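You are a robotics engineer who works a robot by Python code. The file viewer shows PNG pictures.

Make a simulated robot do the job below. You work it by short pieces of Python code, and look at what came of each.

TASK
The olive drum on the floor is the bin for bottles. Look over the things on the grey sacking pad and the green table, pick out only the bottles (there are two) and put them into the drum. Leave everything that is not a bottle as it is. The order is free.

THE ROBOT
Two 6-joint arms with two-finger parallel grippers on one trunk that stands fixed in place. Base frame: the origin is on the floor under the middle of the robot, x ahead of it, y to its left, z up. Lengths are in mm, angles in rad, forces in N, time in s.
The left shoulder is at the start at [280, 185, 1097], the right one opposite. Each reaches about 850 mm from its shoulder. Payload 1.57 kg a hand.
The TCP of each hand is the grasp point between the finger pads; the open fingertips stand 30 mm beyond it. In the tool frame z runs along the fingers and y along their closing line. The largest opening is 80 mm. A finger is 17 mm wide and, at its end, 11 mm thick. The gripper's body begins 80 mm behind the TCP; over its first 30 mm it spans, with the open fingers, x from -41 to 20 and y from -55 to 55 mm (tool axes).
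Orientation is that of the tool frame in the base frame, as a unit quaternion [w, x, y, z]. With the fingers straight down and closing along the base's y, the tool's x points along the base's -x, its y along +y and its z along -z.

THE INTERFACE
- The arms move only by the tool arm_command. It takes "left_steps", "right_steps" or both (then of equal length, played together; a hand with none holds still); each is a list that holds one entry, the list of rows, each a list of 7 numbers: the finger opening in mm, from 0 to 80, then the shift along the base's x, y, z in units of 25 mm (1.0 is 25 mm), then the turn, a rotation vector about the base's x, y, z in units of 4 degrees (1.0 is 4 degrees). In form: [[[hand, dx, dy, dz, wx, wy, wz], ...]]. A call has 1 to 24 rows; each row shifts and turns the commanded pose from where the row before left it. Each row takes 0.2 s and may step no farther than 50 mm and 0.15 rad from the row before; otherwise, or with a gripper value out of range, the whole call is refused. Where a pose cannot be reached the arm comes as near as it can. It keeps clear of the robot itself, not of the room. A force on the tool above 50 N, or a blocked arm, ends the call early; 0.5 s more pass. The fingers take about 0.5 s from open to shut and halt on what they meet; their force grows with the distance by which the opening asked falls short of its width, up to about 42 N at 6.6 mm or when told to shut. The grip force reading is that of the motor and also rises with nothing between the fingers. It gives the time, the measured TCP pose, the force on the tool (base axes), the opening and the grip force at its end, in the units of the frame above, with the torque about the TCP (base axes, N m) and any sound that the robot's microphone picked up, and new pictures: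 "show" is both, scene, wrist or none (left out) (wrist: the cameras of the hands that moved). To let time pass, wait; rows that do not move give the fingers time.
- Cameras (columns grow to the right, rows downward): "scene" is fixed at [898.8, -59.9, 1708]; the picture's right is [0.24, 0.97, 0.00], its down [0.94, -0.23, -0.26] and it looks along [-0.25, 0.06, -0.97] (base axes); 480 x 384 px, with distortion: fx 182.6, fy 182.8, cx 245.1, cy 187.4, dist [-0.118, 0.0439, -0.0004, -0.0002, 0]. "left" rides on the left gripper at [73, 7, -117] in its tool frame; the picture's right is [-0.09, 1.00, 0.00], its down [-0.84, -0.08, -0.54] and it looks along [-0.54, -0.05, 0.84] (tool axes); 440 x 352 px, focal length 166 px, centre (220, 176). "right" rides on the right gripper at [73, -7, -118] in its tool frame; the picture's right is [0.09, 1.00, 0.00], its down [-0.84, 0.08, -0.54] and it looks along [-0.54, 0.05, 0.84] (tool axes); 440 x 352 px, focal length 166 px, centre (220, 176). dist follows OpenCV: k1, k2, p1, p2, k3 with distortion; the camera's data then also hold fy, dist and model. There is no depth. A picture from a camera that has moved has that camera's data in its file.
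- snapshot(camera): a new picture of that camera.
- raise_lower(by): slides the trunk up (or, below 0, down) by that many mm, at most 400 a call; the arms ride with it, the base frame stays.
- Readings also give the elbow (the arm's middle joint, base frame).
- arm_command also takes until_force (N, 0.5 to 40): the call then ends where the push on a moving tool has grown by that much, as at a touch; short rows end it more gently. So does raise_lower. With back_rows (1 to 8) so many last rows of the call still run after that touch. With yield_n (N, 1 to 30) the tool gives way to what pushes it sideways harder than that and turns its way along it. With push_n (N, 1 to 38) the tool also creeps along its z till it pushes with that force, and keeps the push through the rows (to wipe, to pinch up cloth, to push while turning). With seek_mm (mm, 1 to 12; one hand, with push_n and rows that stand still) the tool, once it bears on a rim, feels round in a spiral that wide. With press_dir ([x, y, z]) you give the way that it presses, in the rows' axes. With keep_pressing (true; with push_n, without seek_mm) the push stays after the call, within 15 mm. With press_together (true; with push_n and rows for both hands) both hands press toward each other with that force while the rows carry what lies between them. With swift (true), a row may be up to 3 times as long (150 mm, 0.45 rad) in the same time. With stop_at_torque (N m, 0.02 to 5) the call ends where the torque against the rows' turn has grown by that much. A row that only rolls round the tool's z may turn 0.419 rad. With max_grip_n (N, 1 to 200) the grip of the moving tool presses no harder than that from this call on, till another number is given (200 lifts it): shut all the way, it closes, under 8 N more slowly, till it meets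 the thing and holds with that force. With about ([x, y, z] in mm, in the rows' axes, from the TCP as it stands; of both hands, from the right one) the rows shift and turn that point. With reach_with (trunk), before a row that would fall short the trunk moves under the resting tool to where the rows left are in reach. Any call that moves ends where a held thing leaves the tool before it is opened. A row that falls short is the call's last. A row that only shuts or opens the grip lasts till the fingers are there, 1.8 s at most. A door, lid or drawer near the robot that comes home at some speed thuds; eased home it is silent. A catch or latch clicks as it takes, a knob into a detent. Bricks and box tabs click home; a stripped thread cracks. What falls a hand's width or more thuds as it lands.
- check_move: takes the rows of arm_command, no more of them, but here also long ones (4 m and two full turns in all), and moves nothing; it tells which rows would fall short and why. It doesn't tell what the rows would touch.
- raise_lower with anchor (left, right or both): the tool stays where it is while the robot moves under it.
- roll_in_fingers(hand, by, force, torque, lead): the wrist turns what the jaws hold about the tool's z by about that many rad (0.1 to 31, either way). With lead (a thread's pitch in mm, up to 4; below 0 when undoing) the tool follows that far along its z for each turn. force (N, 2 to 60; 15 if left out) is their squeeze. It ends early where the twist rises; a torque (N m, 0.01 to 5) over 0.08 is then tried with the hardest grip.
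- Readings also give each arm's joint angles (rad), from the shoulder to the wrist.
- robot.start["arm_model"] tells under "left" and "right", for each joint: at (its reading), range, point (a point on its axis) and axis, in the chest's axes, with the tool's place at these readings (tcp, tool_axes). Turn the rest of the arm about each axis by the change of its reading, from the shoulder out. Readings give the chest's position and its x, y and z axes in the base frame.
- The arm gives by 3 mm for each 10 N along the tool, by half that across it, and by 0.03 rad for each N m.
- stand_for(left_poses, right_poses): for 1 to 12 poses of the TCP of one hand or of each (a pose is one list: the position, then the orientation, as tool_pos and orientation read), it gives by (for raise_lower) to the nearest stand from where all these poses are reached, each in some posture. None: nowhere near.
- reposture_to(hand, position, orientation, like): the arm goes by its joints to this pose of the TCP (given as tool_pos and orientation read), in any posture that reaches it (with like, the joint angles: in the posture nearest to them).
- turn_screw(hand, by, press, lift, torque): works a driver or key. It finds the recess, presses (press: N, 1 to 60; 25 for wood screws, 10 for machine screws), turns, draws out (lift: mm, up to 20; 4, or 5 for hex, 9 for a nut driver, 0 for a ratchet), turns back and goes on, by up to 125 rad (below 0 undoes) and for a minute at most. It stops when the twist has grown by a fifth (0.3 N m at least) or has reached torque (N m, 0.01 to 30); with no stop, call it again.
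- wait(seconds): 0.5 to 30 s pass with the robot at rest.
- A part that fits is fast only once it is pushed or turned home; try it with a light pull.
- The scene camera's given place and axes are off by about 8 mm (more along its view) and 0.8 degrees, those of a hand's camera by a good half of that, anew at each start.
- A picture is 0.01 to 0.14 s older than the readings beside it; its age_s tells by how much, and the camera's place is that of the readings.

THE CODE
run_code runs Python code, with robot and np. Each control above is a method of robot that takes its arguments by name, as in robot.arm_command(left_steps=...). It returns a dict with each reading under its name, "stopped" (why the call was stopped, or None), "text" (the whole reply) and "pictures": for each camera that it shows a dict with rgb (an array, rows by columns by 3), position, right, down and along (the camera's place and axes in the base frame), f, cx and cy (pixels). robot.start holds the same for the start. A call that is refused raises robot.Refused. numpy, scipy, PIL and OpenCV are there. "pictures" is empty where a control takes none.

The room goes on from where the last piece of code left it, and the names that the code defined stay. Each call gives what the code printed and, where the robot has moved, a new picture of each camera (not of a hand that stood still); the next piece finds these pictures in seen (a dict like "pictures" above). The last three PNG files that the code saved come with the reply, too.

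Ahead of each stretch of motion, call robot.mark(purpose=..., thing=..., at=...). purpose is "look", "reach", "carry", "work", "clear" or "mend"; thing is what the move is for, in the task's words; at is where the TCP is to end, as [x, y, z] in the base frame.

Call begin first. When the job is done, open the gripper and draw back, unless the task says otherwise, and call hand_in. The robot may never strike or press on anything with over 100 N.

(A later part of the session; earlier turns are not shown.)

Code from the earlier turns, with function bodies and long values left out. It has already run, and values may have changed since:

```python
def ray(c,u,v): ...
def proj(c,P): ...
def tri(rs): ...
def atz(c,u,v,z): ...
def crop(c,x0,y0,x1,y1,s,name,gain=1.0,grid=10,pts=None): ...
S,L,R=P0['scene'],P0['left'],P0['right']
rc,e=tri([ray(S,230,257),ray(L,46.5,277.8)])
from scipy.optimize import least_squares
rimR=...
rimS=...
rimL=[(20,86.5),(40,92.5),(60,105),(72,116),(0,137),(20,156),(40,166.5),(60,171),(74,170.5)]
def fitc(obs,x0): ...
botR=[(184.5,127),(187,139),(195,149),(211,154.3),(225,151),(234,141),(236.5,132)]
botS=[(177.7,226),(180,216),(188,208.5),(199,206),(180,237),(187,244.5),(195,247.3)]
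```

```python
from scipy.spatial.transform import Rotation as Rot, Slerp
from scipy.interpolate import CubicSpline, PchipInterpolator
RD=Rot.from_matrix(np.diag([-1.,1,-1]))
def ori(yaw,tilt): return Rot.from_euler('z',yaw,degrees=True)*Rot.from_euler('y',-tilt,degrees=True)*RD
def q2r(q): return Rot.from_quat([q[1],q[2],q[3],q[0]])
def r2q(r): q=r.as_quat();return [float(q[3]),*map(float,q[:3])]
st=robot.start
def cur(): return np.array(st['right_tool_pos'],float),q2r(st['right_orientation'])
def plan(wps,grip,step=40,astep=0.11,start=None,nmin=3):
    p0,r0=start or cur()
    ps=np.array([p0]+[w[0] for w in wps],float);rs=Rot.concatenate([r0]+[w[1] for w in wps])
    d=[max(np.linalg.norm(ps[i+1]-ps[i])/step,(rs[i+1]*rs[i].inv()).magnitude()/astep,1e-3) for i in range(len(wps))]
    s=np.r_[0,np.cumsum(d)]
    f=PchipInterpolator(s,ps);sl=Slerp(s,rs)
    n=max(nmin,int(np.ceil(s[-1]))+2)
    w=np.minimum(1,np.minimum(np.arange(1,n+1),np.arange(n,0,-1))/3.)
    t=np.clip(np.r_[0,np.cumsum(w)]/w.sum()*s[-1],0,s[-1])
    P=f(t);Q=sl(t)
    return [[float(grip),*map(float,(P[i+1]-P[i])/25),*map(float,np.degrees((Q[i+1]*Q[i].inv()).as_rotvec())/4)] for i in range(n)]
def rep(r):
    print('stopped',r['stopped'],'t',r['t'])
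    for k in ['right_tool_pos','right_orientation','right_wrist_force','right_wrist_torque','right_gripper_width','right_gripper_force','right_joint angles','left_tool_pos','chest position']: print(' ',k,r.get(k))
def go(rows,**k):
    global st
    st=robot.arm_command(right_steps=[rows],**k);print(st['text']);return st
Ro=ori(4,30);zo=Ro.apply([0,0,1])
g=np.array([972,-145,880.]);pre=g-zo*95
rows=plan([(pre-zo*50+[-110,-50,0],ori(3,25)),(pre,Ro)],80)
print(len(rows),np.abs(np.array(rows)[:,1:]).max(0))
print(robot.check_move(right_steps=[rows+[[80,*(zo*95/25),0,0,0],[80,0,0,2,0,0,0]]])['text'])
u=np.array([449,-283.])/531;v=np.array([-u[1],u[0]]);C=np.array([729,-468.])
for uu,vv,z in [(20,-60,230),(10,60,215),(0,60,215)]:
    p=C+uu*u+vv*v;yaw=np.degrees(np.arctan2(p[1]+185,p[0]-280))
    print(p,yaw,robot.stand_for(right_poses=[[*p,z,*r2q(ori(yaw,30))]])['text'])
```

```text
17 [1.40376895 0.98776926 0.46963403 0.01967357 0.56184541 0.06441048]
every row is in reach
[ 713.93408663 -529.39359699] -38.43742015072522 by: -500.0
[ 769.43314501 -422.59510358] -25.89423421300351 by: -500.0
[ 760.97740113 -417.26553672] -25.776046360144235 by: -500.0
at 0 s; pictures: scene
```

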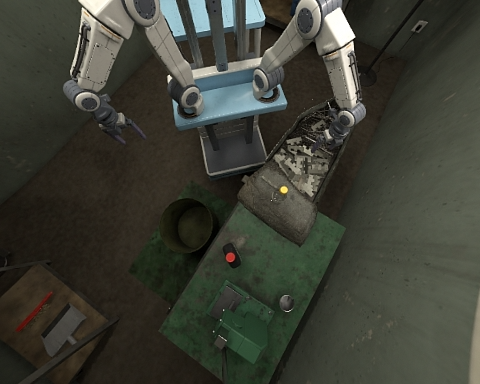

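```python
def longrows(wps,grip=80,start=None):
    p,r=start or cur();out=[]
    for p2,r2 in wps:
        p2=np.array(p2,float)
        out.append([grip,*map(float,(p2-p)/25),*map(float,np.degrees((r2*r.inv()).as_rotvec())/4)]);p,r=p2,r2
    return out
p=C+10*u+60*v;yaw=-26
for dz in (230,260,290,330,380,430):
    r=robot.check_move(right_steps=[longrows([([*p,900],ori(yaw,30)),([*p,215+dz],ori(yaw,30))])])
    print(dz,r['text'],'|',robot.stand_for(right_poses=[[*p,215+dz,*r2q(ori(yaw,30))]])['text'])
```

```text
230 right hand would fall short: row 2 (row 2: the arm would meet the robot's body; short by 23.0 mm and 0.0 rad; the last pose is in reach with the trunk moved by -100.0 mm; with reach_with the robot looks for a place from which the rows are in reach) | by: -200.0
260 every row is in reach | by: -200.0
290 every row is in reach | by: -200.0
330 every row is in reach | by: -100.0
380 every row is in reach | by: -100.0
430 every row is in reach | by: 0.0
at 0 s; pictures: scene
```

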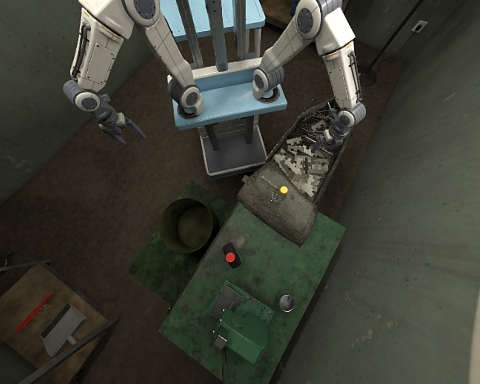

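```python
robot.mark(purpose='reach',thing='black oil bottle on the green table',at=[972,-145,880])
rows=plan([(pre,Ro)],80,step=45)
print(len(rows),np.linalg.norm(np.array(rows)[:,1:4],axis=1).max()*25)
go(rows)
```

```text
15 44.65380745718335
t: 3.6
left_tool_pos: [621.8, 353.3, 1002.2]
left_orientation: [0.001, 0.0, 1.0, 0.0]
left_wrist_force: [-0.4, 0.2, 0.4]
left_wrist_torque: [0.01, -0.01, 0.01]
left_gripper_width: 80.0
left_gripper_force: 0.0
left_joint angles: [0.459, 0.332, 0.0, 1.974, 0.0, 0.836, -0.459]
left_elbow: [406.8, 248.4, 1396.2]
right_tool_pos: [923.3, -149.1, 962.6]
right_orientation: [0.258, -0.031, 0.966, 0.009]
right_wrist_force: [-0.5, 0.0, 1.0]
right_wrist_torque: [-0.03, -0.01, 0.04]
right_gripper_width: 79.9
right_gripper_force: 0.1
right_joint angles: [-0.054, 0.841, 0.0, 1.316, 0.014, 0.461, -0.021]
right_elbow: [546.3, -171.3, 1290.7]
right joints allow a turn about the tool's z of: [2.967, -2.967]
trunk travel left (down, up): [-692.0, 298.0]
chest position: [280.3, 0.2, 1096.4]
chest axes: [[1.0, 0.0, -0.0001], [0.0, 1.0, 0.0], [0.0001, 0.0, 1.0]]
at 4 s; pictures: scene, right
```

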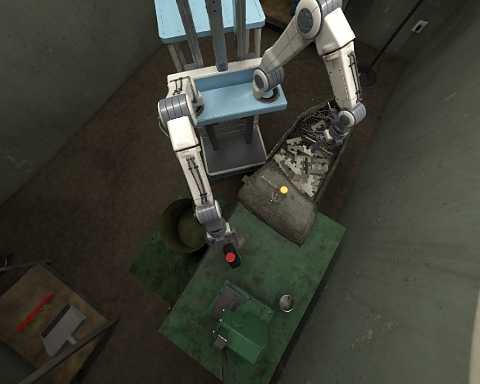

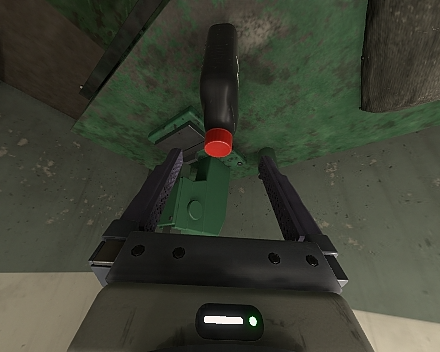

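```python
R1=seen['right'];S1=seen['scene']
crop(R1,170,110,290,180,10,'a.png',1.3)
crop(R1,160,10,290,180,6,'b.png',1.8)
crop(S1,195,215,260,280,14,'c.png',1.6)
print(proj(R1,rc))
```

```text
[[220.92166431 144.78895835]]
at 4 s; pictures: a.png, b.png, c.png
```

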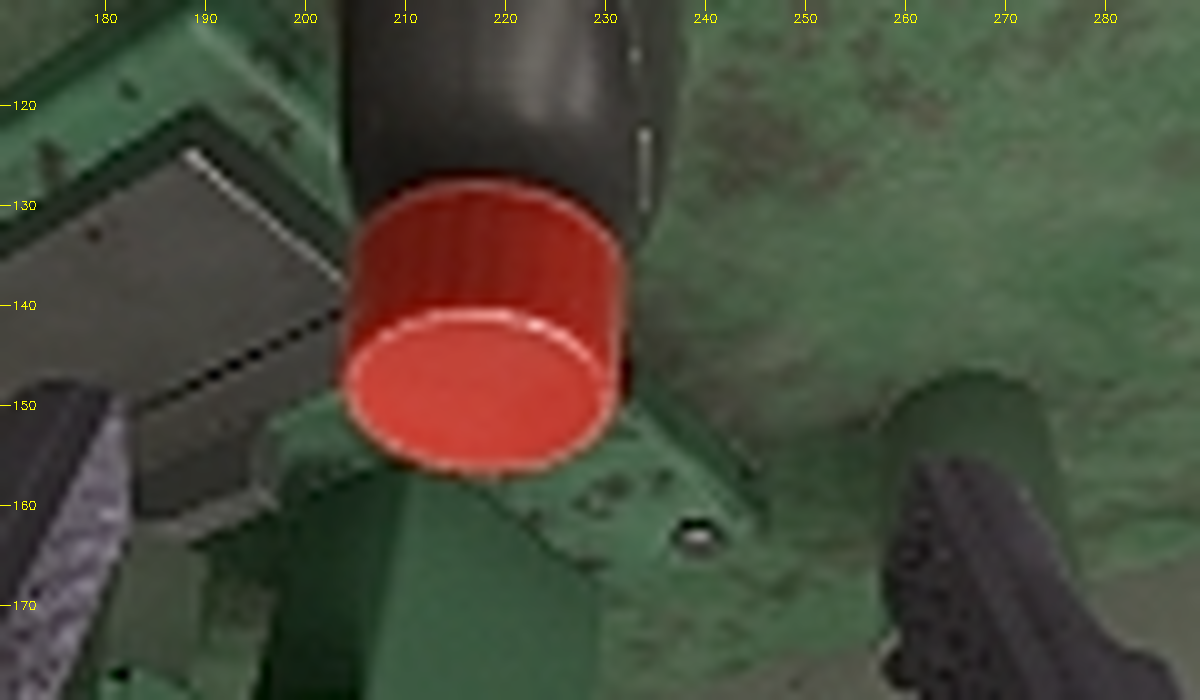

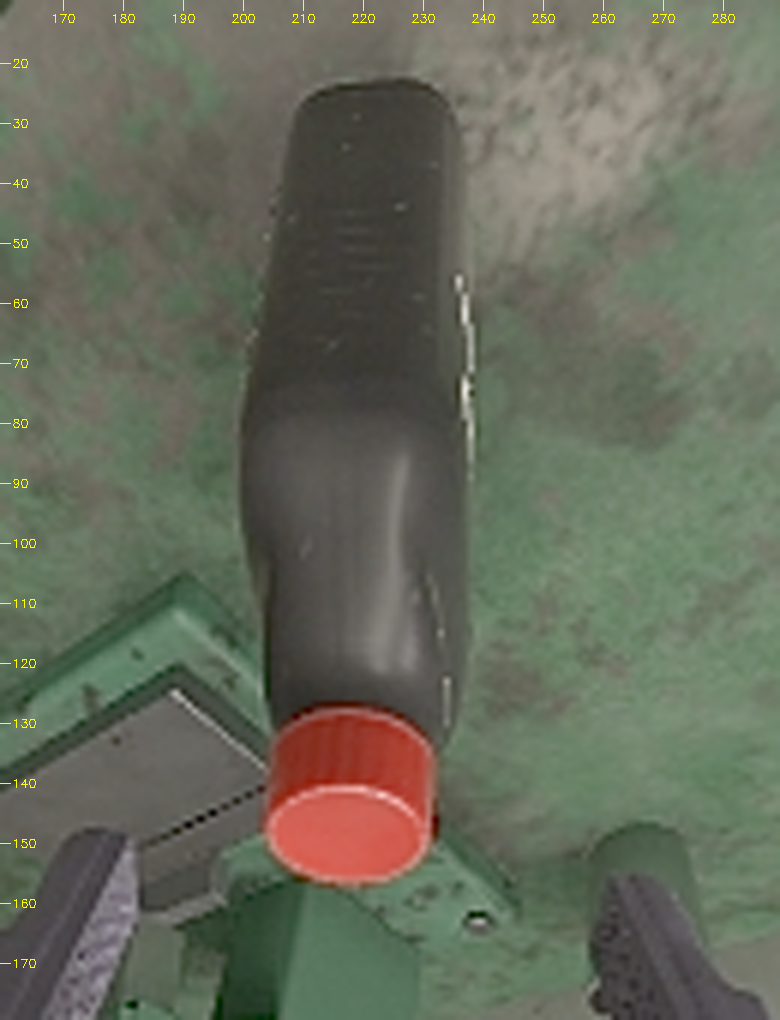

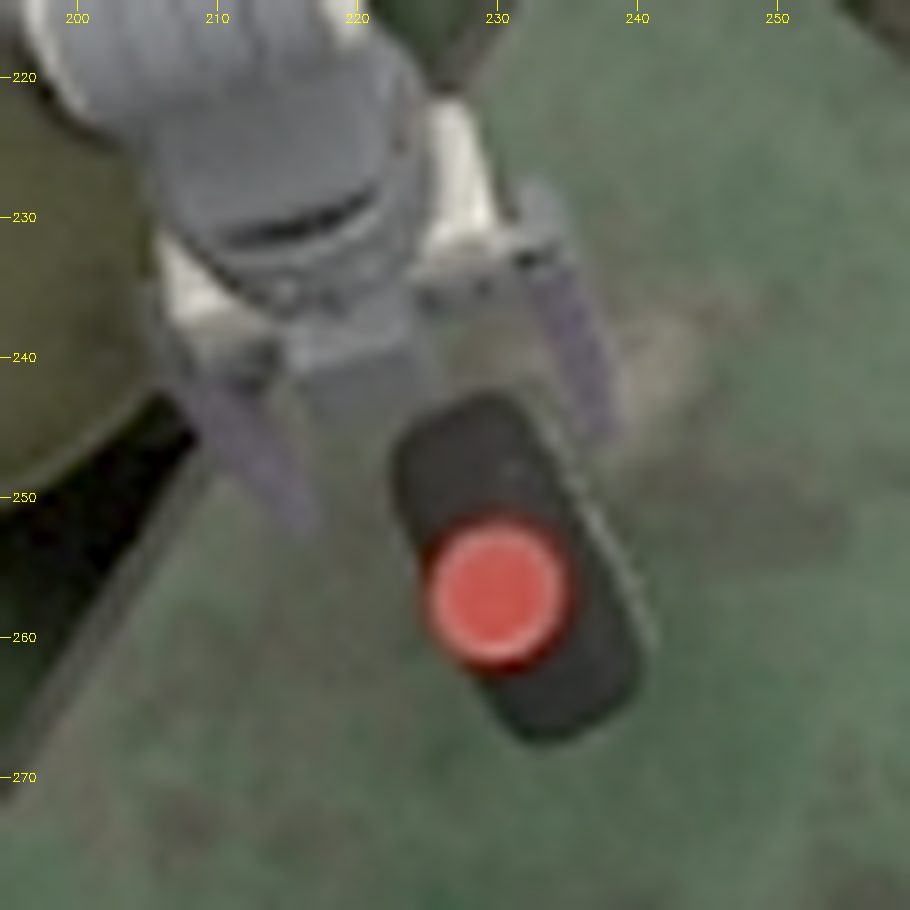

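```python
p,r=cur()
for y in (-44,44): print('scene tip',proj(S1,p+r.apply([0,y,30])))
for y in (-40,40): print('hand tip',proj(R1,[p+r.apply([x,y,30]) for x in (6,0,-6)]).round(1))
print(tri([ray(S,230,256.8),ray(R1,217.6,148.6)]))
print(tri([ray(L,46.5,277.8),ray(R1,217.6,148.6)]))
rc2,e=tri([ray(S,230,256.8),ray(L,46.5,277.8),ray(R1,217.6,148.6)]);print(rc2,e)
print('dia',np.linalg.norm(atz(R1,203.7,148,rc2[2])-atz(R1,231.6,149.3,rc2[2])))
n=atz(R1,218,140.7,rc2[2]);o,d=ray(R1,218,127.3);print(n,o+d*(n[0]-o[0])/d[0])
print('bolt',tri([ray(S,269.5,311.6),ray(R1,239,163)]))
print('table corner',tri([ray(S,158,330),ray(R1,72,129)]))
print('base near',atz(R1,222,22.5,660))
```

```text
scene tip [[215.89660814 253.48164408]]
scene tip [[236.6409867  247.00706786]]
hand tip [[178.9 149.6]
 [179.1 155.2]
 [179.4 160.6]]
hand tip [[260.3 156.6]
 [258.9 161.9]
 [257.7 167.1]]
(array([ 970.3958339 , -145.21453733,  900.11275638]), [2.429462752565562, 2.4294627525656165])
(array([ 976.79750866, -147.20799999,  893.06224949]), [2.3361756156333535, 2.3361756156336995])
[ 972.47044001 -144.83581535  895.02608819] [2.548764304949866, 2.412642722230711, 4.1019863519700515]
dia 37.04381436313039
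[ 961.89393759 -148.56226454  895.02608819] [ 961.89393759 -149.67780796  873.2032268 ]
bolt (array([1296.58613033,  -33.02215721,  708.3785813 ]), [3.032091955970709, 3.032091955970728])
table corner (array([1273.44569954, -606.41260439,  667.83253664]), [9.88631311508934, 9.88631311508934])
base near [ 933.83720148 -157.38591973  660.        ]
at 4 s; pictures: none, as the robot has not moved
```

```python
g=np.array([975,-148,884.])
robot.mark(purpose='reach',thing='black oil bottle on the green table',at=g.tolist())
rows=plan([(g,Ro)],70,step=30)+[[70,0,0,0,0,0,0],[0,0,0,0,0,0,0]]
go(rows,max_grip_n=32)
```

```text
t: 6.8
left_tool_pos: [621.8, 353.3, 1002.2]
left_orientation: [0.001, 0.0, 1.0, 0.0]
left_wrist_force: [-0.4, -0.6, 0.2]
left_mean force: [0.01, 0.0, 0.04]
left_wrist_torque: [0.01, 0.02, 0.0]
left_gripper_width: 80.0
left_gripper_force: 0.1
left_joint angles: [0.459, 0.332, 0.0, 1.974, 0.0, 0.836, -0.459]
left_elbow: [406.8, 248.4, 1396.2]
right_tool_pos: [974.3, -147.8, 883.9]
right_orientation: [0.261, -0.035, 0.965, 0.009]
right_wrist_force: [-0.2, -0.1, 0.6]
right_mean force: [0.12, 0.06, 0.21]
right_wrist_torque: [0.04, -0.01, 0.0]
right_gripper_width: 40.8
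right_gripper_force: 28.9
right_joint angles: [-0.051, 1.148, 0.0, 0.967, 0.024, 0.497, -0.044]
right_elbow: [592.0, -169.4, 1198.4]
right joints allow a turn about the tool's z of: [2.967, -2.967]
trunk travel left (down, up): [-692.0, 298.0]
chest position: [280.3, 0.2, 1096.4]
chest axes: [[1.0, 0.0, -0.0001], [0.0, 1.0, 0.0], [0.0001, 0.0, 1.0]]
at 7 s; pictures: scene, right
```

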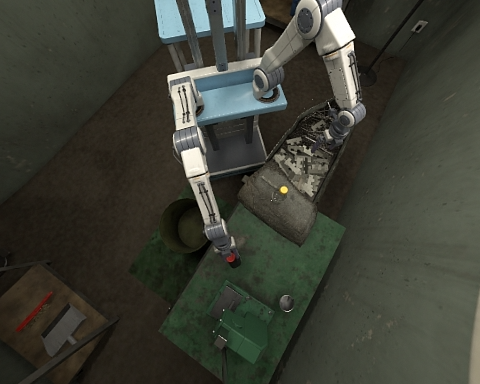

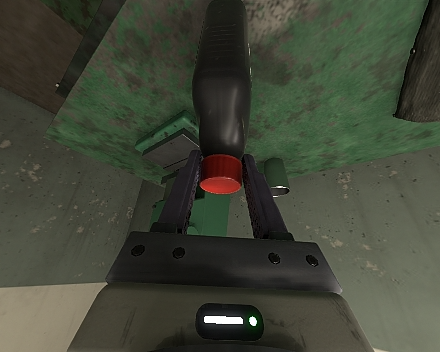

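```python
R2=seen['right'];p,r=cur()
pts=[p+r.apply([x,y,z]) for y in (-20.4,20.4) for x in (-8,8) for z in (-30,-15,0,15,30)]
crop(R2,170,130,300,230,9,'a.png',1.8,pts=proj(R2,pts))
print(tri([ray(R1,217.6,148.6),ray(R2,220.7,185)]))
```

```text
(array([ 985.07184438, -145.84405516,  889.66826008]), [0.3994519907586596, 0.3994519907586907])
at 7 s; pictures: a.png
```

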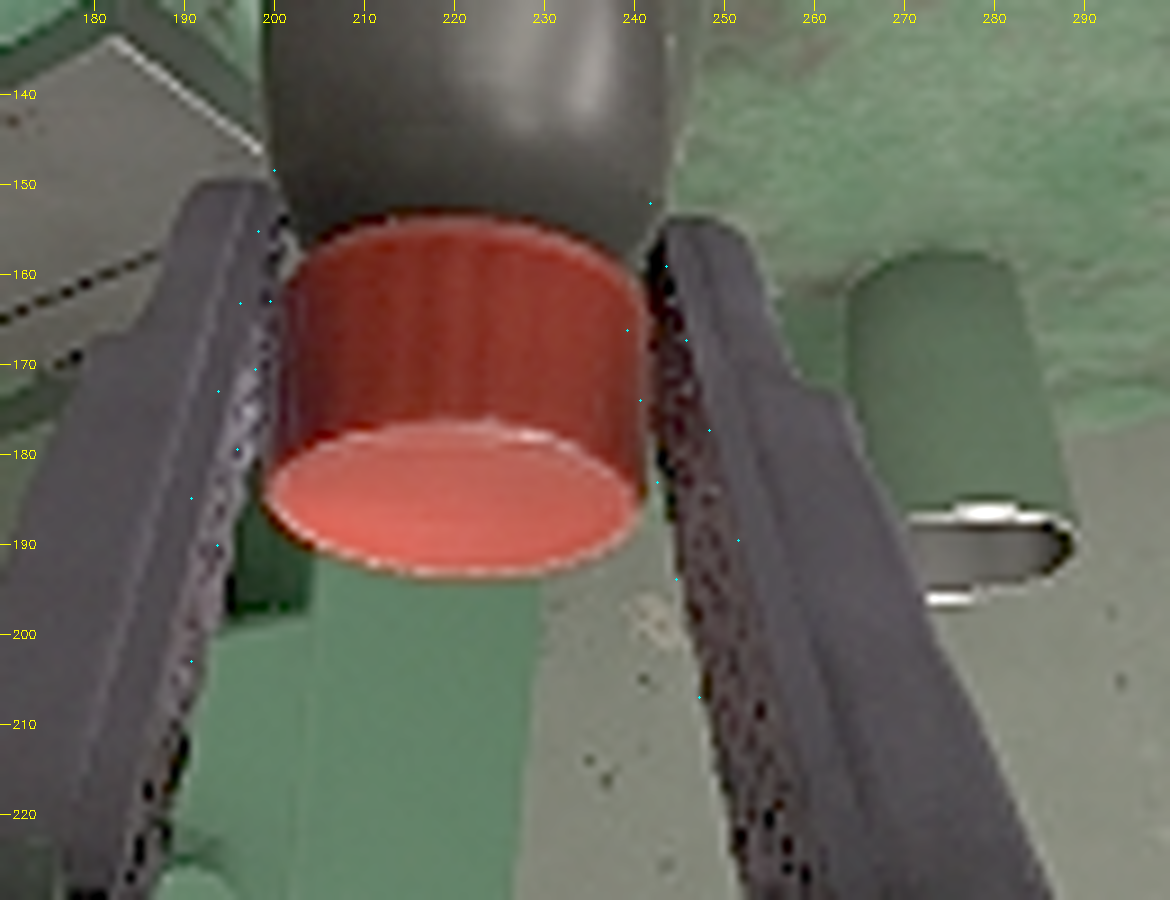

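```python
A=C+25*u-62*v;yawA=np.degrees(np.arctan2(A[1]+185,A[0]-280));print(A,yawA)
robot.mark(purpose='carry',thing='black oil bottle into the olive drum',at=[float(A[0]),float(A[1]),240])
rows=plan([(np.array([968,-150,940.]),Ro)],0,step=30)
go(rows)
```

```text
[ 717.0960452  -533.74952919] -38.58561321533495
t: 8.1
left_tool_pos: [621.8, 353.3, 1002.2]
left_orientation: [0.001, 0.0, 1.0, 0.0]
left_wrist_force: [1.0, 0.2, -0.2]
left_wrist_torque: [0.0, 0.0, 0.02]
left_gripper_width: 80.0
left_gripper_force: 0.0
left_joint angles: [0.459, 0.332, 0.0, 1.974, 0.0, 0.836, -0.459]
left_elbow: [406.8, 248.4, 1396.2]
right_tool_pos: [968.6, -150.3, 941.2]
right_orientation: [0.257, -0.036, 0.966, 0.01]
right_wrist_force: [0.7, -0.4, -0.6]
right_wrist_torque: [0.01, -0.04, 0.0]
right_gripper_width: 40.8
right_gripper_force: 29.3
right_joint angles: [-0.045, 1.035, 0.0, 1.0, 0.028, 0.588, -0.049]
right_elbow: [578.3, -173.2, 1234.6]
right joints allow a turn about the tool's z of: [2.967, -2.967]
trunk travel left (down, up): [-692.0, 298.0]
chest position: [280.3, 0.2, 1096.3]
chest axes: [[1.0, 0.0, -0.0001], [0.0, 1.0, 0.0], [0.0001, 0.0, 1.0]]
at 8 s; pictures: scene, right
```

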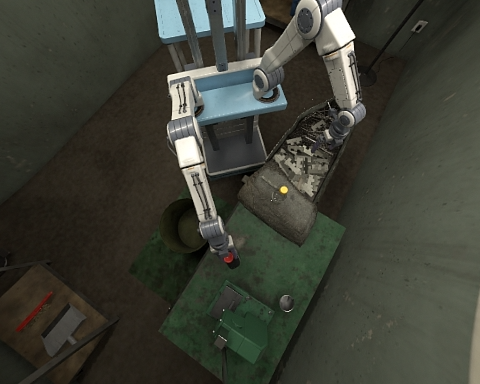

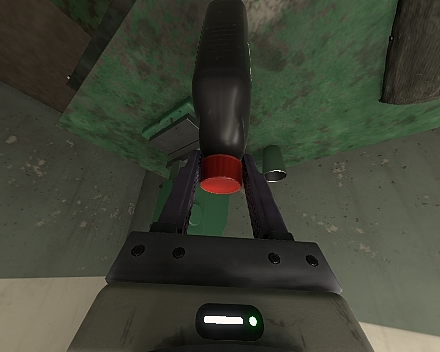

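```python
RA=ori(yawA,30)
rows=plan([(np.array([850,-380,940.]),ori(-19,30)),(np.array([*A,900.]),RA)],0,step=42)
ck=robot.check_move(right_steps=[rows])['text'];print(ck)
assert 'every row' in ck
st=robot.arm_command(right_steps=[rows]);rep(st)
if st['stopped'] is None and st['right_gripper_width']>30:
    R3=robot.snapshot(camera='right')['pictures']['right']
    st=robot.raise_lower(by=-215,anchor='left');print(st['text'])
```

```text
every row is in reach
stopped None t 11.3
  right_tool_pos [716.9, -533.9, 898.3]
  right_orientation [0.243, 0.322, 0.911, -0.085]
  right_wrist_force [0.0, -0.4, -0.6]
  right_wrist_torque [0.01, -0.04, 0.01]
  right_gripper_width 40.8
  right_gripper_force 29.3
  right_joint angles [0.672, 0.754, 0.0, 1.778, -0.037, 0.089, 0.044]
  left_tool_pos [621.8, 353.3, 1002.2]
  chest position [280.3, 0.2, 1096.4]
t: 15.3
left_tool_pos: [622.1, 353.0, 1002.9]
left_orientation: [0.001, 0.0, 1.0, 0.0]
left_wrist_force: [-0.3, 0.2, 0.0]
left_wrist_torque: [0.0, 0.0, -0.01]
left_gripper_width: 80.0
left_gripper_force: 0.1
left_joint angles: [0.459, 0.164, 0.0, 1.436, 0.0, 1.541, -0.457]
left_elbow: [357.9, 224.3, 1199.0]
right_tool_pos: [717.2, -534.7, 684.0]
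right_orientation: [0.242, 0.322, 0.911, -0.086]
right_wrist_force: [0.5, -0.1, -1.2]
right_wrist_torque: [-0.01, 0.0, -0.02]
right_gripper_width: 40.8
right_gripper_force: 28.5
right_joint angles: [0.674, 0.752, 0.0, 1.78, -0.038, 0.087, 0.044]
right_elbow: [474.7, -342.8, 1098.0]
trunk travel left (down, up): [-477.0, 513.0]
chest position: [278.9, -1.2, 882.2]
chest axes: [[1.0, 0.0, -0.0001], [0.0, 1.0, 0.0001], [0.0001, -0.0001, 1.0]]
at 15 s; pictures: scene, right
```

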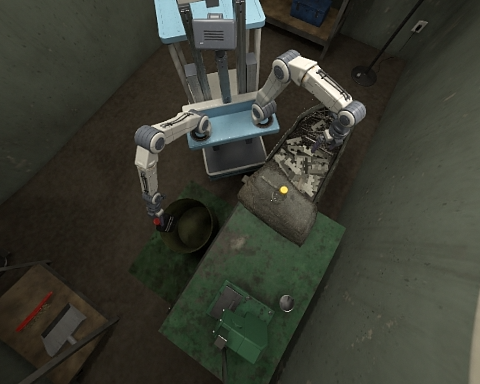

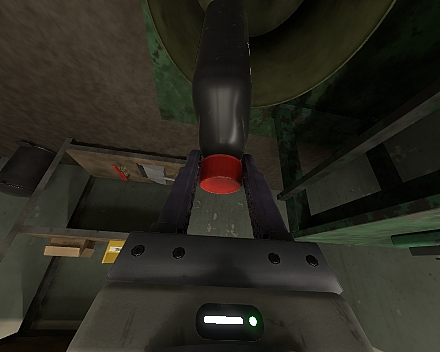

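```python
R4=seen['right'];S4=seen['scene']
circ=lambda c,z,r,n=60:[[c[0]+r*np.cos(a),c[1]+r*np.sin(a),z] for a in np.linspace(0,2*np.pi,n)]
crop(S4,250,100,320,165,14,'a.png',1.6)
crop(R4,130,0,420,130,4,'b.png',1.8,grid=20,pts=proj(R4,circ(C,384,195,120)+circ(C,10,188,60)))
crop(R3,130,0,420,130,4,'c.png',1.8,grid=20,pts=proj(R3,circ(C,384,195,120)+circ(C,10,188,60)))
for dz in (0,20,40,60):
    print(dz,robot.check_move(right_steps=[longrows([([*A,222+dz],RA)],0)])['text'])
```

```text
0 right hand would fall short: row 1 (row 1: the arm would meet the robot's body; short by 54.0 mm and 0.0 rad; the last pose is in reach with the trunk moved by -100.0 mm; with reach_with the robot looks for a place from which the rows are in reach)
20 right hand would fall short: row 1 (row 1: the arm would meet the robot's body; short by 33.0 mm and 0.0 rad; the last pose is in reach with the trunk moved by -100.0 mm; with reach_with the robot looks for a place from which the rows are in reach)
40 right hand would fall short: row 1 (row 1: the arm would meet the robot's body; short by 13.0 mm and 0.0 rad; the last pose is in reach with the trunk moved by -100.0 mm; with reach_with the robot looks for a place from which the rows are in reach)
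60 every row is in reach
at 15 s; pictures: scene, a.png, b.png, c.png
```

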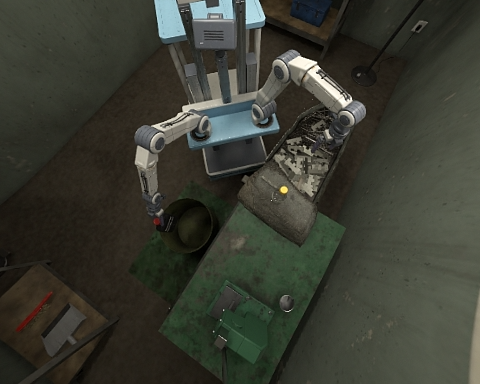

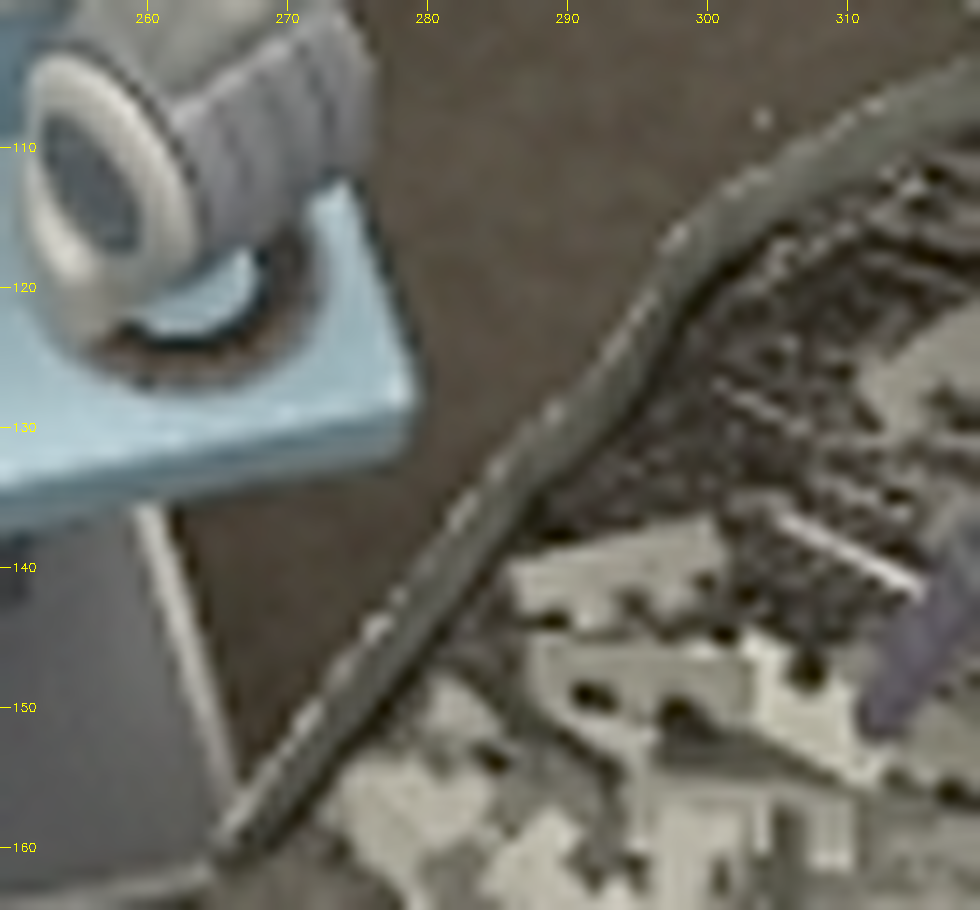

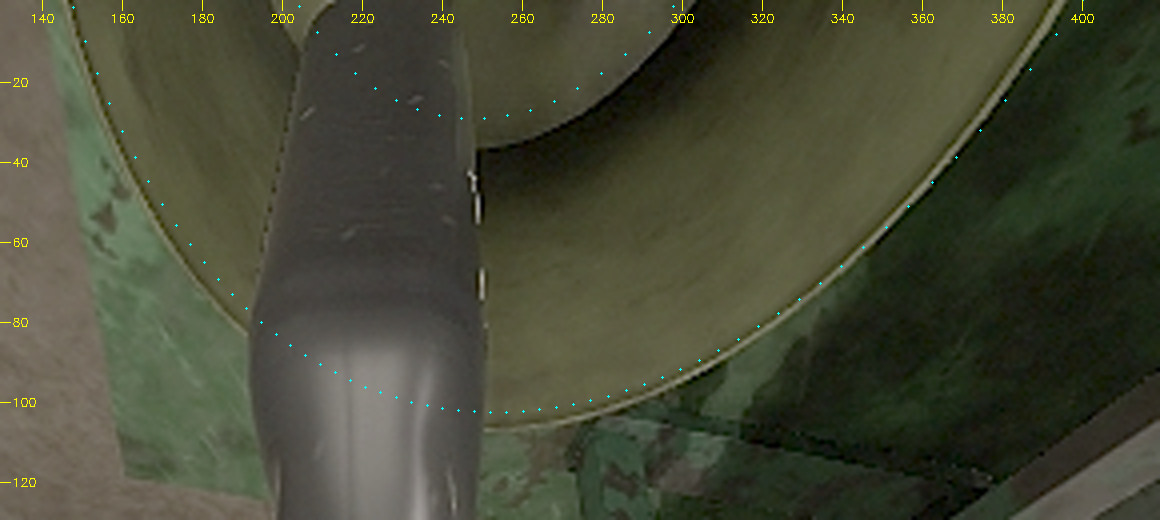

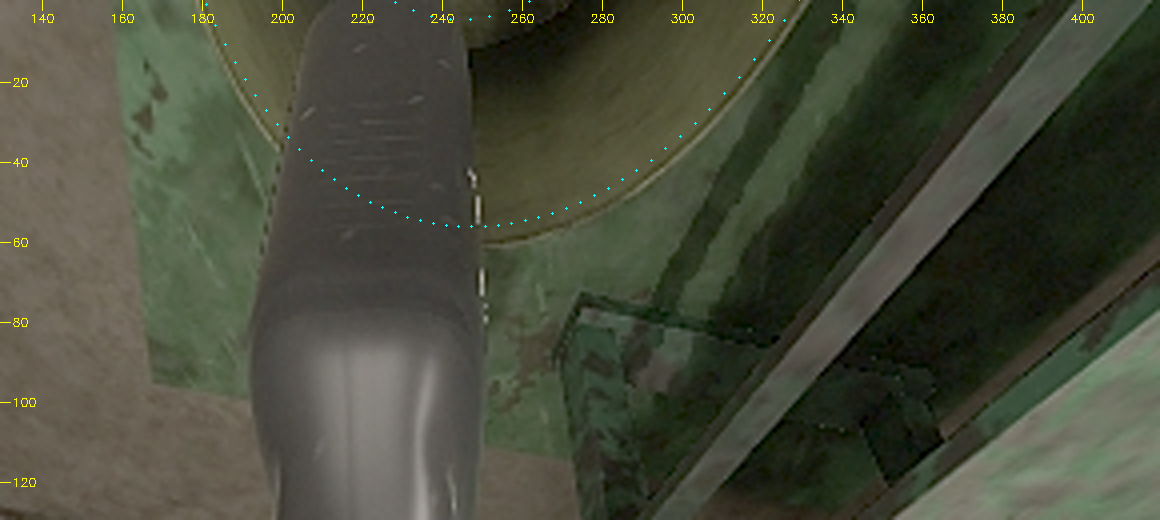

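```python
robot.mark(purpose='carry',thing='black oil bottle into the olive drum',at=[float(A[0]),float(A[1]),240])
st=robot.raise_lower(by=-75,anchor='left');rep(st)
assert st['stopped'] is None
rows=plan([(np.array([*A,305.]),RA)],0,step=40)
ck=robot.check_move(right_steps=[rows+[[0,0,0,-3.4,0,0,0]]])['text'];print(ck)
assert 'every row' in ck
st=robot.arm_command(right_steps=[rows]);rep(st)
assert st['stopped'] is None
go([[0,0,0,-0.2,0,0,0]]*17,until_force=3)
```

```text
stopped None t 17.1
  right_tool_pos [716.5, -533.4, 609.8]
  right_orientation [0.243, 0.322, 0.911, -0.086]
  right_wrist_force [0.9, -0.1, -0.1]
  right_wrist_torque [-0.01, 0.0, 0.03]
  right_gripper_width 40.8
  right_gripper_force 29.3
  right_joint angles [0.672, 0.754, 0.0, 1.778, -0.037, 0.089, 0.044]
  left_tool_pos [621.6, 353.3, 1003.2]
  chest position [279.5, -0.6, 807.9]
every row is in reach
stopped None t 19.6
  right_tool_pos [717.2, -534.2, 304.6]
  right_orientation [0.246, 0.317, 0.912, -0.087]
  right_wrist_force [1.1, 0.2, -0.8]
  right_wrist_torque [0.02, 0.02, 0.02]
  right_gripper_width 40.7
  right_gripper_force 28.8
  right_joint angles [0.672, 1.585, 0.0, 1.264, -0.002, -0.234, 0.0]
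  left_tool_pos [621.6, 353.3, 1002.7]
  chest position [279.5, -0.6, 808.0]
t: 23.7
left_tool_pos: [621.4, 353.0, 1003.4]
left_orientation: [0.001, 0.0, 1.0, 0.0]
left_wrist_force: [-0.1, 0.0, 0.2]
left_wrist_torque: [0.01, 0.0, 0.03]
left_gripper_width: 80.0
left_gripper_force: 0.1
left_joint angles: [0.457, 0.223, 0.0, 1.096, 0.0, 1.822, -0.457]
left_elbow: [375.4, 235.5, 1120.7]
right_tool_pos: [718.1, -533.8, 225.6]
right_orientation: [0.247, 0.317, 0.912, -0.085]
right_wrist_force: [-1.2, -0.1, 0.6]
right_wrist_torque: [-0.01, -0.02, 0.01]
right_gripper_width: 40.7
right_gripper_force: 28.7
right_joint angles: [0.674, 1.878, 0.0, 0.873, -0.01, -0.136, 0.007]
right_elbow: [514.7, -372.6, 676.2]
right joints allow a turn about the tool's z of: [2.967, -2.967]
trunk travel left (down, up): [-403.0, 587.0]
chest position: [279.4, -0.6, 807.9]
chest axes: [[1.0, 0.0, -0.0001], [0.0, 1.0, 0.0], [0.0001, 0.0, 1.0]]
stopped in row 17 (right hand): the force on the tool changed by as much as was asked; the commanded pose now lies on the row's line, as far along as the tool got
at 24 s; pictures: scene, right
```

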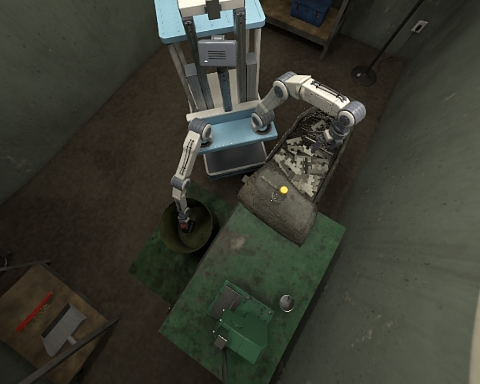

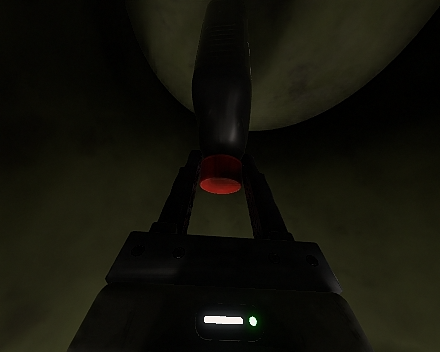

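```python
up=np.array([706,-524,560.])
robot.mark(purpose='clear',thing='black oil bottle in the olive drum',at=up.tolist())
rows=[[70,0,0,0,0,0,0]]+plan([(np.array([708,-526,290.]),RA),(up,RA)],70,step=45)
Ry=ori(33.5,30);zy=Ry.apply([0,0,1]);gy=np.array([760,132,959.]);prey=gy-zy*85
rows2=plan([(np.array([700,-440,820.]),ori(-30,30)),(np.array([700,-170,1010.]),ori(2,30)),(prey,Ry)],70,step=45,start=(up,RA))
print(len(rows),len(rows2),np.linalg.norm(np.array(rows2)[:,1:4],axis=1).max()*25)
ck=robot.check_move(right_steps=[longrows([(up,RA),([700,-440,820.],ori(-30,30)),([700,-170,1010.],ori(2,30)),(prey,Ry),(gy,Ry),(gy+[-5,-5,60],Ry)],70)])['text'];print(ck)
assert 'every row' in ck and len(rows2)<=24
st=robot.arm_command(right_steps=[rows],show='both');rep(st);P5=st['pictures']
crop(P5['right'],100,0,440,200,3,'a.png',2.0,grid=20)
assert st['stopped'] is None
robot.mark(purpose='reach',thing='clear bottle on the grey sacking pad',at=gy.tolist())
go(rows2)
```

```text
11 22 48.475893731397626
every row is in reach
stopped None t 26.8
  right_tool_pos [705.6, -522.9, 558.7]
  right_orientation [0.242, 0.321, 0.911, -0.088]
  right_wrist_force [-1.2, 0.7, -1.0]
  right_wrist_torque [-0.02, -0.01, 0.0]
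  right_gripper_width 69.8
  right_gripper_force 0.1
  right_joint angles [0.668, 0.846, 0.0, 1.833, 0.14, -0.061, -0.133]
  left_tool_pos [621.5, 353.0, 1003.5]
  chest position [279.5, -0.6, 808.0]
t: 31.7
left_tool_pos: [621.4, 353.1, 1003.5]
left_orientation: [0.001, 0.0, 1.0, 0.0]
left_wrist_force: [0.4, -0.2, 0.4]
left_wrist_torque: [0.02, 0.01, 0.0]
left_gripper_width: 80.0
left_gripper_force: 0.0
left_joint angles: [0.457, 0.223, 0.0, 1.096, 0.0, 1.82, -0.457]
left_elbow: [376.2, 231.2, 1120.6]
right_tool_pos: [723.6, 108.0, 1032.1]
right_orientation: [0.246, -0.278, 0.926, 0.07]
right_wrist_force: [0.4, 0.6, -0.8]
right_wrist_torque: [-0.03, -0.02, -0.02]
right_gripper_width: 69.8
right_gripper_force: 0.1
right_joint angles: [-0.588, 0.384, 0.0, 0.86, -0.01, 1.379, 0.005]
right_elbow: [408.9, -96.9, 1100.5]
right joints allow a turn about the tool's z of: [2.967, -2.967]
trunk travel left (down, up): [-403.0, 587.0]
chest position: [279.4, -0.6, 808.0]
chest axes: [[1.0, 0.0, -0.0001], [0.0, 1.0, -0.0001], [0.0001, 0.0001, 1.0]]
at 32 s; pictures: scene, right, a.png
```

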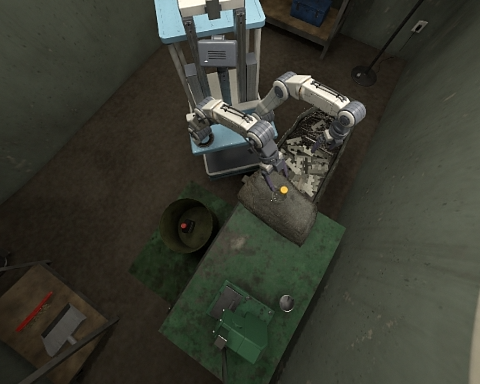

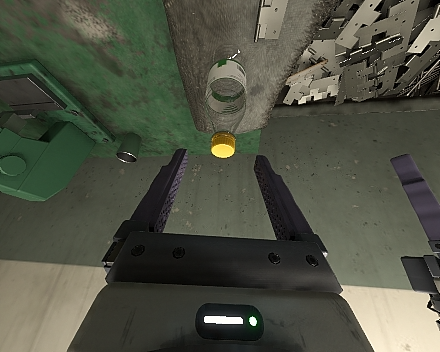

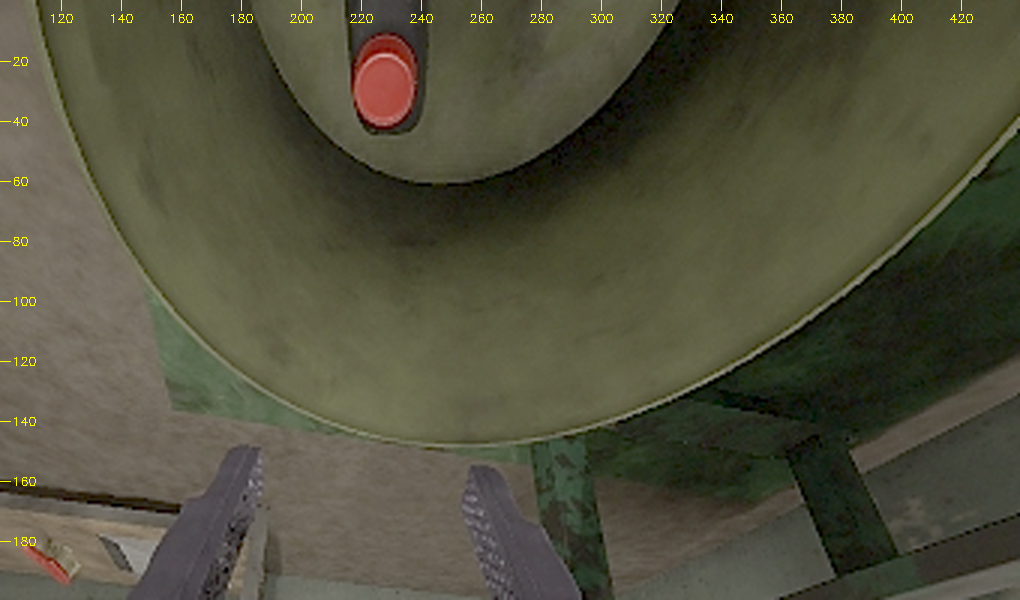

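```python
R6=seen['right'];S6=seen['scene'];L6=robot.snapshot(camera='left')['pictures']['left']
p,r=cur()
tips=[p+r.apply([0,y,30]) for y in (-39,39)]
crop(R6,180,40,280,175,8,'a.png',1.2)
crop(S6,245,155,305,210,14,'b.png',1.4,pts=proj(S6,tips))
crop(L6,0,170,160,352,6,'c.png',1.4,pts=proj(L6,tips))
print(proj(R6,[760,132,971]),proj(S6,tips))
```

```text
[[219.544152   148.13407874]] [[271.81913105 191.10738409]
 [284.29637382 177.47206354]]
at 32 s; pictures: a.png, b.png, c.png
```

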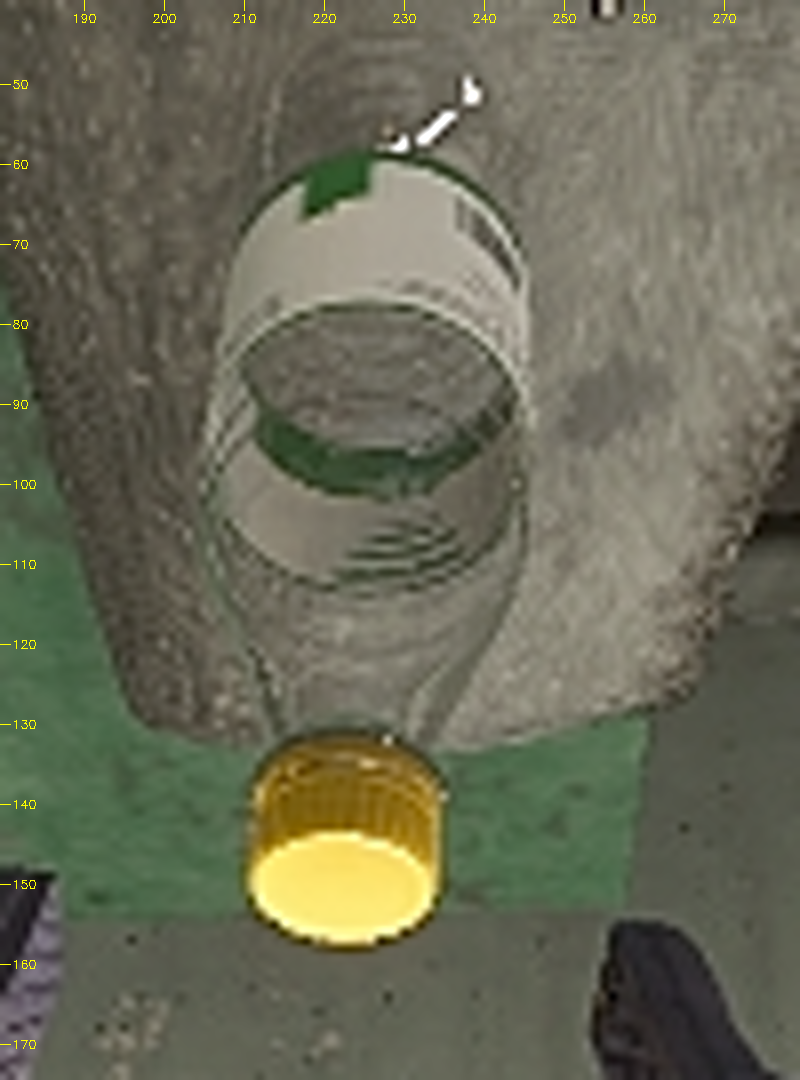

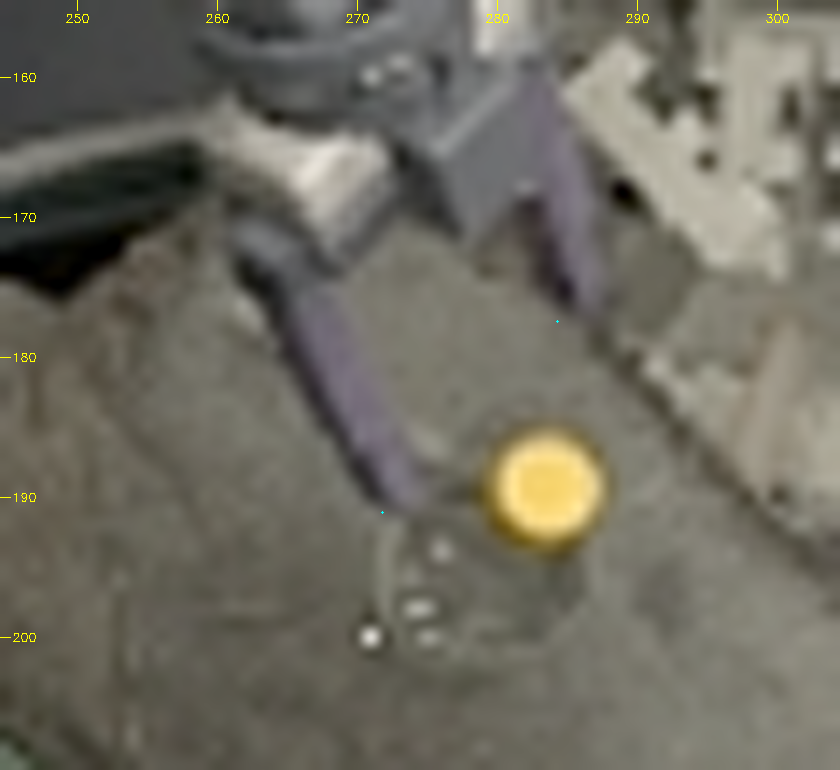

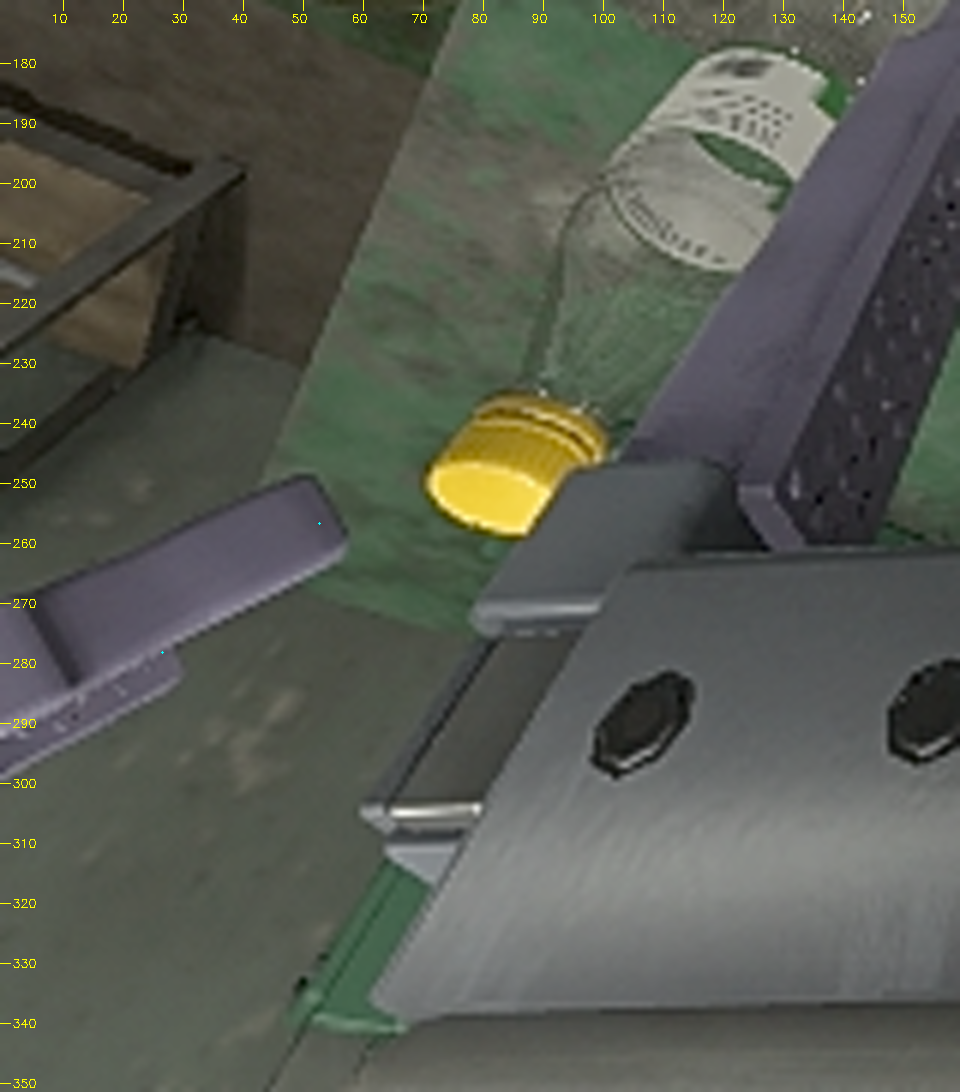

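```python
yc2,e=tri([ray(S6,283.6-1.8,189.3+0.7),ray(L6,81.3-1,252.3),ray(R6,222.5-1,150.5-1.5)]);print(yc2,e)
print(tri([ray(L6,81.3,252.3),ray(R6,222.5,150.5)]))
print('dia',np.linalg.norm(atz(R6,210.5,150,yc2[2])-atz(R6,234.5,151,yc2[2])))
n=atz(R6,222.5,143.5,yc2[2]);o,d=ray(R6,223,131.5);print(n,o+d*(n[0]-o[0])/d[0])
print('label dia',np.linalg.norm(atz(R6,205,95,864)-atz(R6,246,95,864)),atz(R6,225.5,95.5,864))
print('oil in drum',atz(P5['right'],227.5,29.5,234),atz(S6,184,226,234))
```

```text
[756.69875028 132.81299064 972.95881016] [0.8658439966694702, 0.7182208595859025, 0.6709330946108351]
(array([757.36652749, 135.16160503, 973.39526019]), [0.9480569159734937, 0.9480569159734995])
dia 29.897692081983088
[748.56063125 127.65842317 972.95881016] [748.56063125 127.3874196  954.64807618]
label dia 64.16568666797265 [762.44458498 138.52574757 864.        ]
oil in drum [ 727.56423598 -542.93796542  234.        ] [ 714.57438622 -521.04210526  234.        ]
at 32 s; pictures: none, as the robot has not moved
```

```python
gy=np.array([758,134.3,962.])-zy*9
robot.mark(purpose='reach',thing='clear bottle on the grey sacking pad',at=gy.tolist())
rows=plan([(gy,Ry)],62,step=30)+[[62,0,0,0,0,0,0],[0,0,0,0,0,0,0]]
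go(rows,max_grip_n=25,show='wrist')
crop(st['pictures']['right'],170,120,290,220,8,'a.png',1.3)
crop(robot.snapshot(camera='left')['pictures']['left'],20,190,150,320,7,'b.png',1.4)
```

```text
t: 34.5
left_tool_pos: [621.5, 353.0, 1003.4]
left_orientation: [0.001, 0.0, 1.0, 0.0]
left_wrist_force: [-1.1, 0.7, 0.5]
left_mean force: [0.01, 0.11, 0.21]
left_wrist_torque: [-0.03, 0.04, 0.0]
left_gripper_width: 80.0
left_gripper_force: 0.0
left_joint angles: [0.457, 0.223, 0.0, 1.096, 0.0, 1.822, -0.457]
left_elbow: [377.3, 233.0, 1122.1]
right_tool_pos: [755.6, 132.2, 970.3]
right_orientation: [0.25, -0.276, 0.925, 0.079]
right_wrist_force: [-0.8, -0.2, -0.4]
right_mean force: [0.02, -0.13, 0.25]
right_wrist_torque: [0.01, 0.01, 0.02]
right_gripper_width: 30.7
right_gripper_force: 19.6
right_joint angles: [-0.59, 0.445, 0.0, 0.986, 0.0, 1.18, 0.01]
right_elbow: [422.7, -87.7, 1088.9]
right joints allow a turn about the tool's z of: [2.967, -2.967]
trunk travel left (down, up): [-403.0, 587.0]
chest position: [279.5, -0.6, 808.0]
chest axes: [[1.0, 0.0, -0.0001], [0.0, 1.0, -0.0001], [0.0001, 0.0001, 1.0]]
at 34 s; pictures: scene, right, a.png, b.png
```

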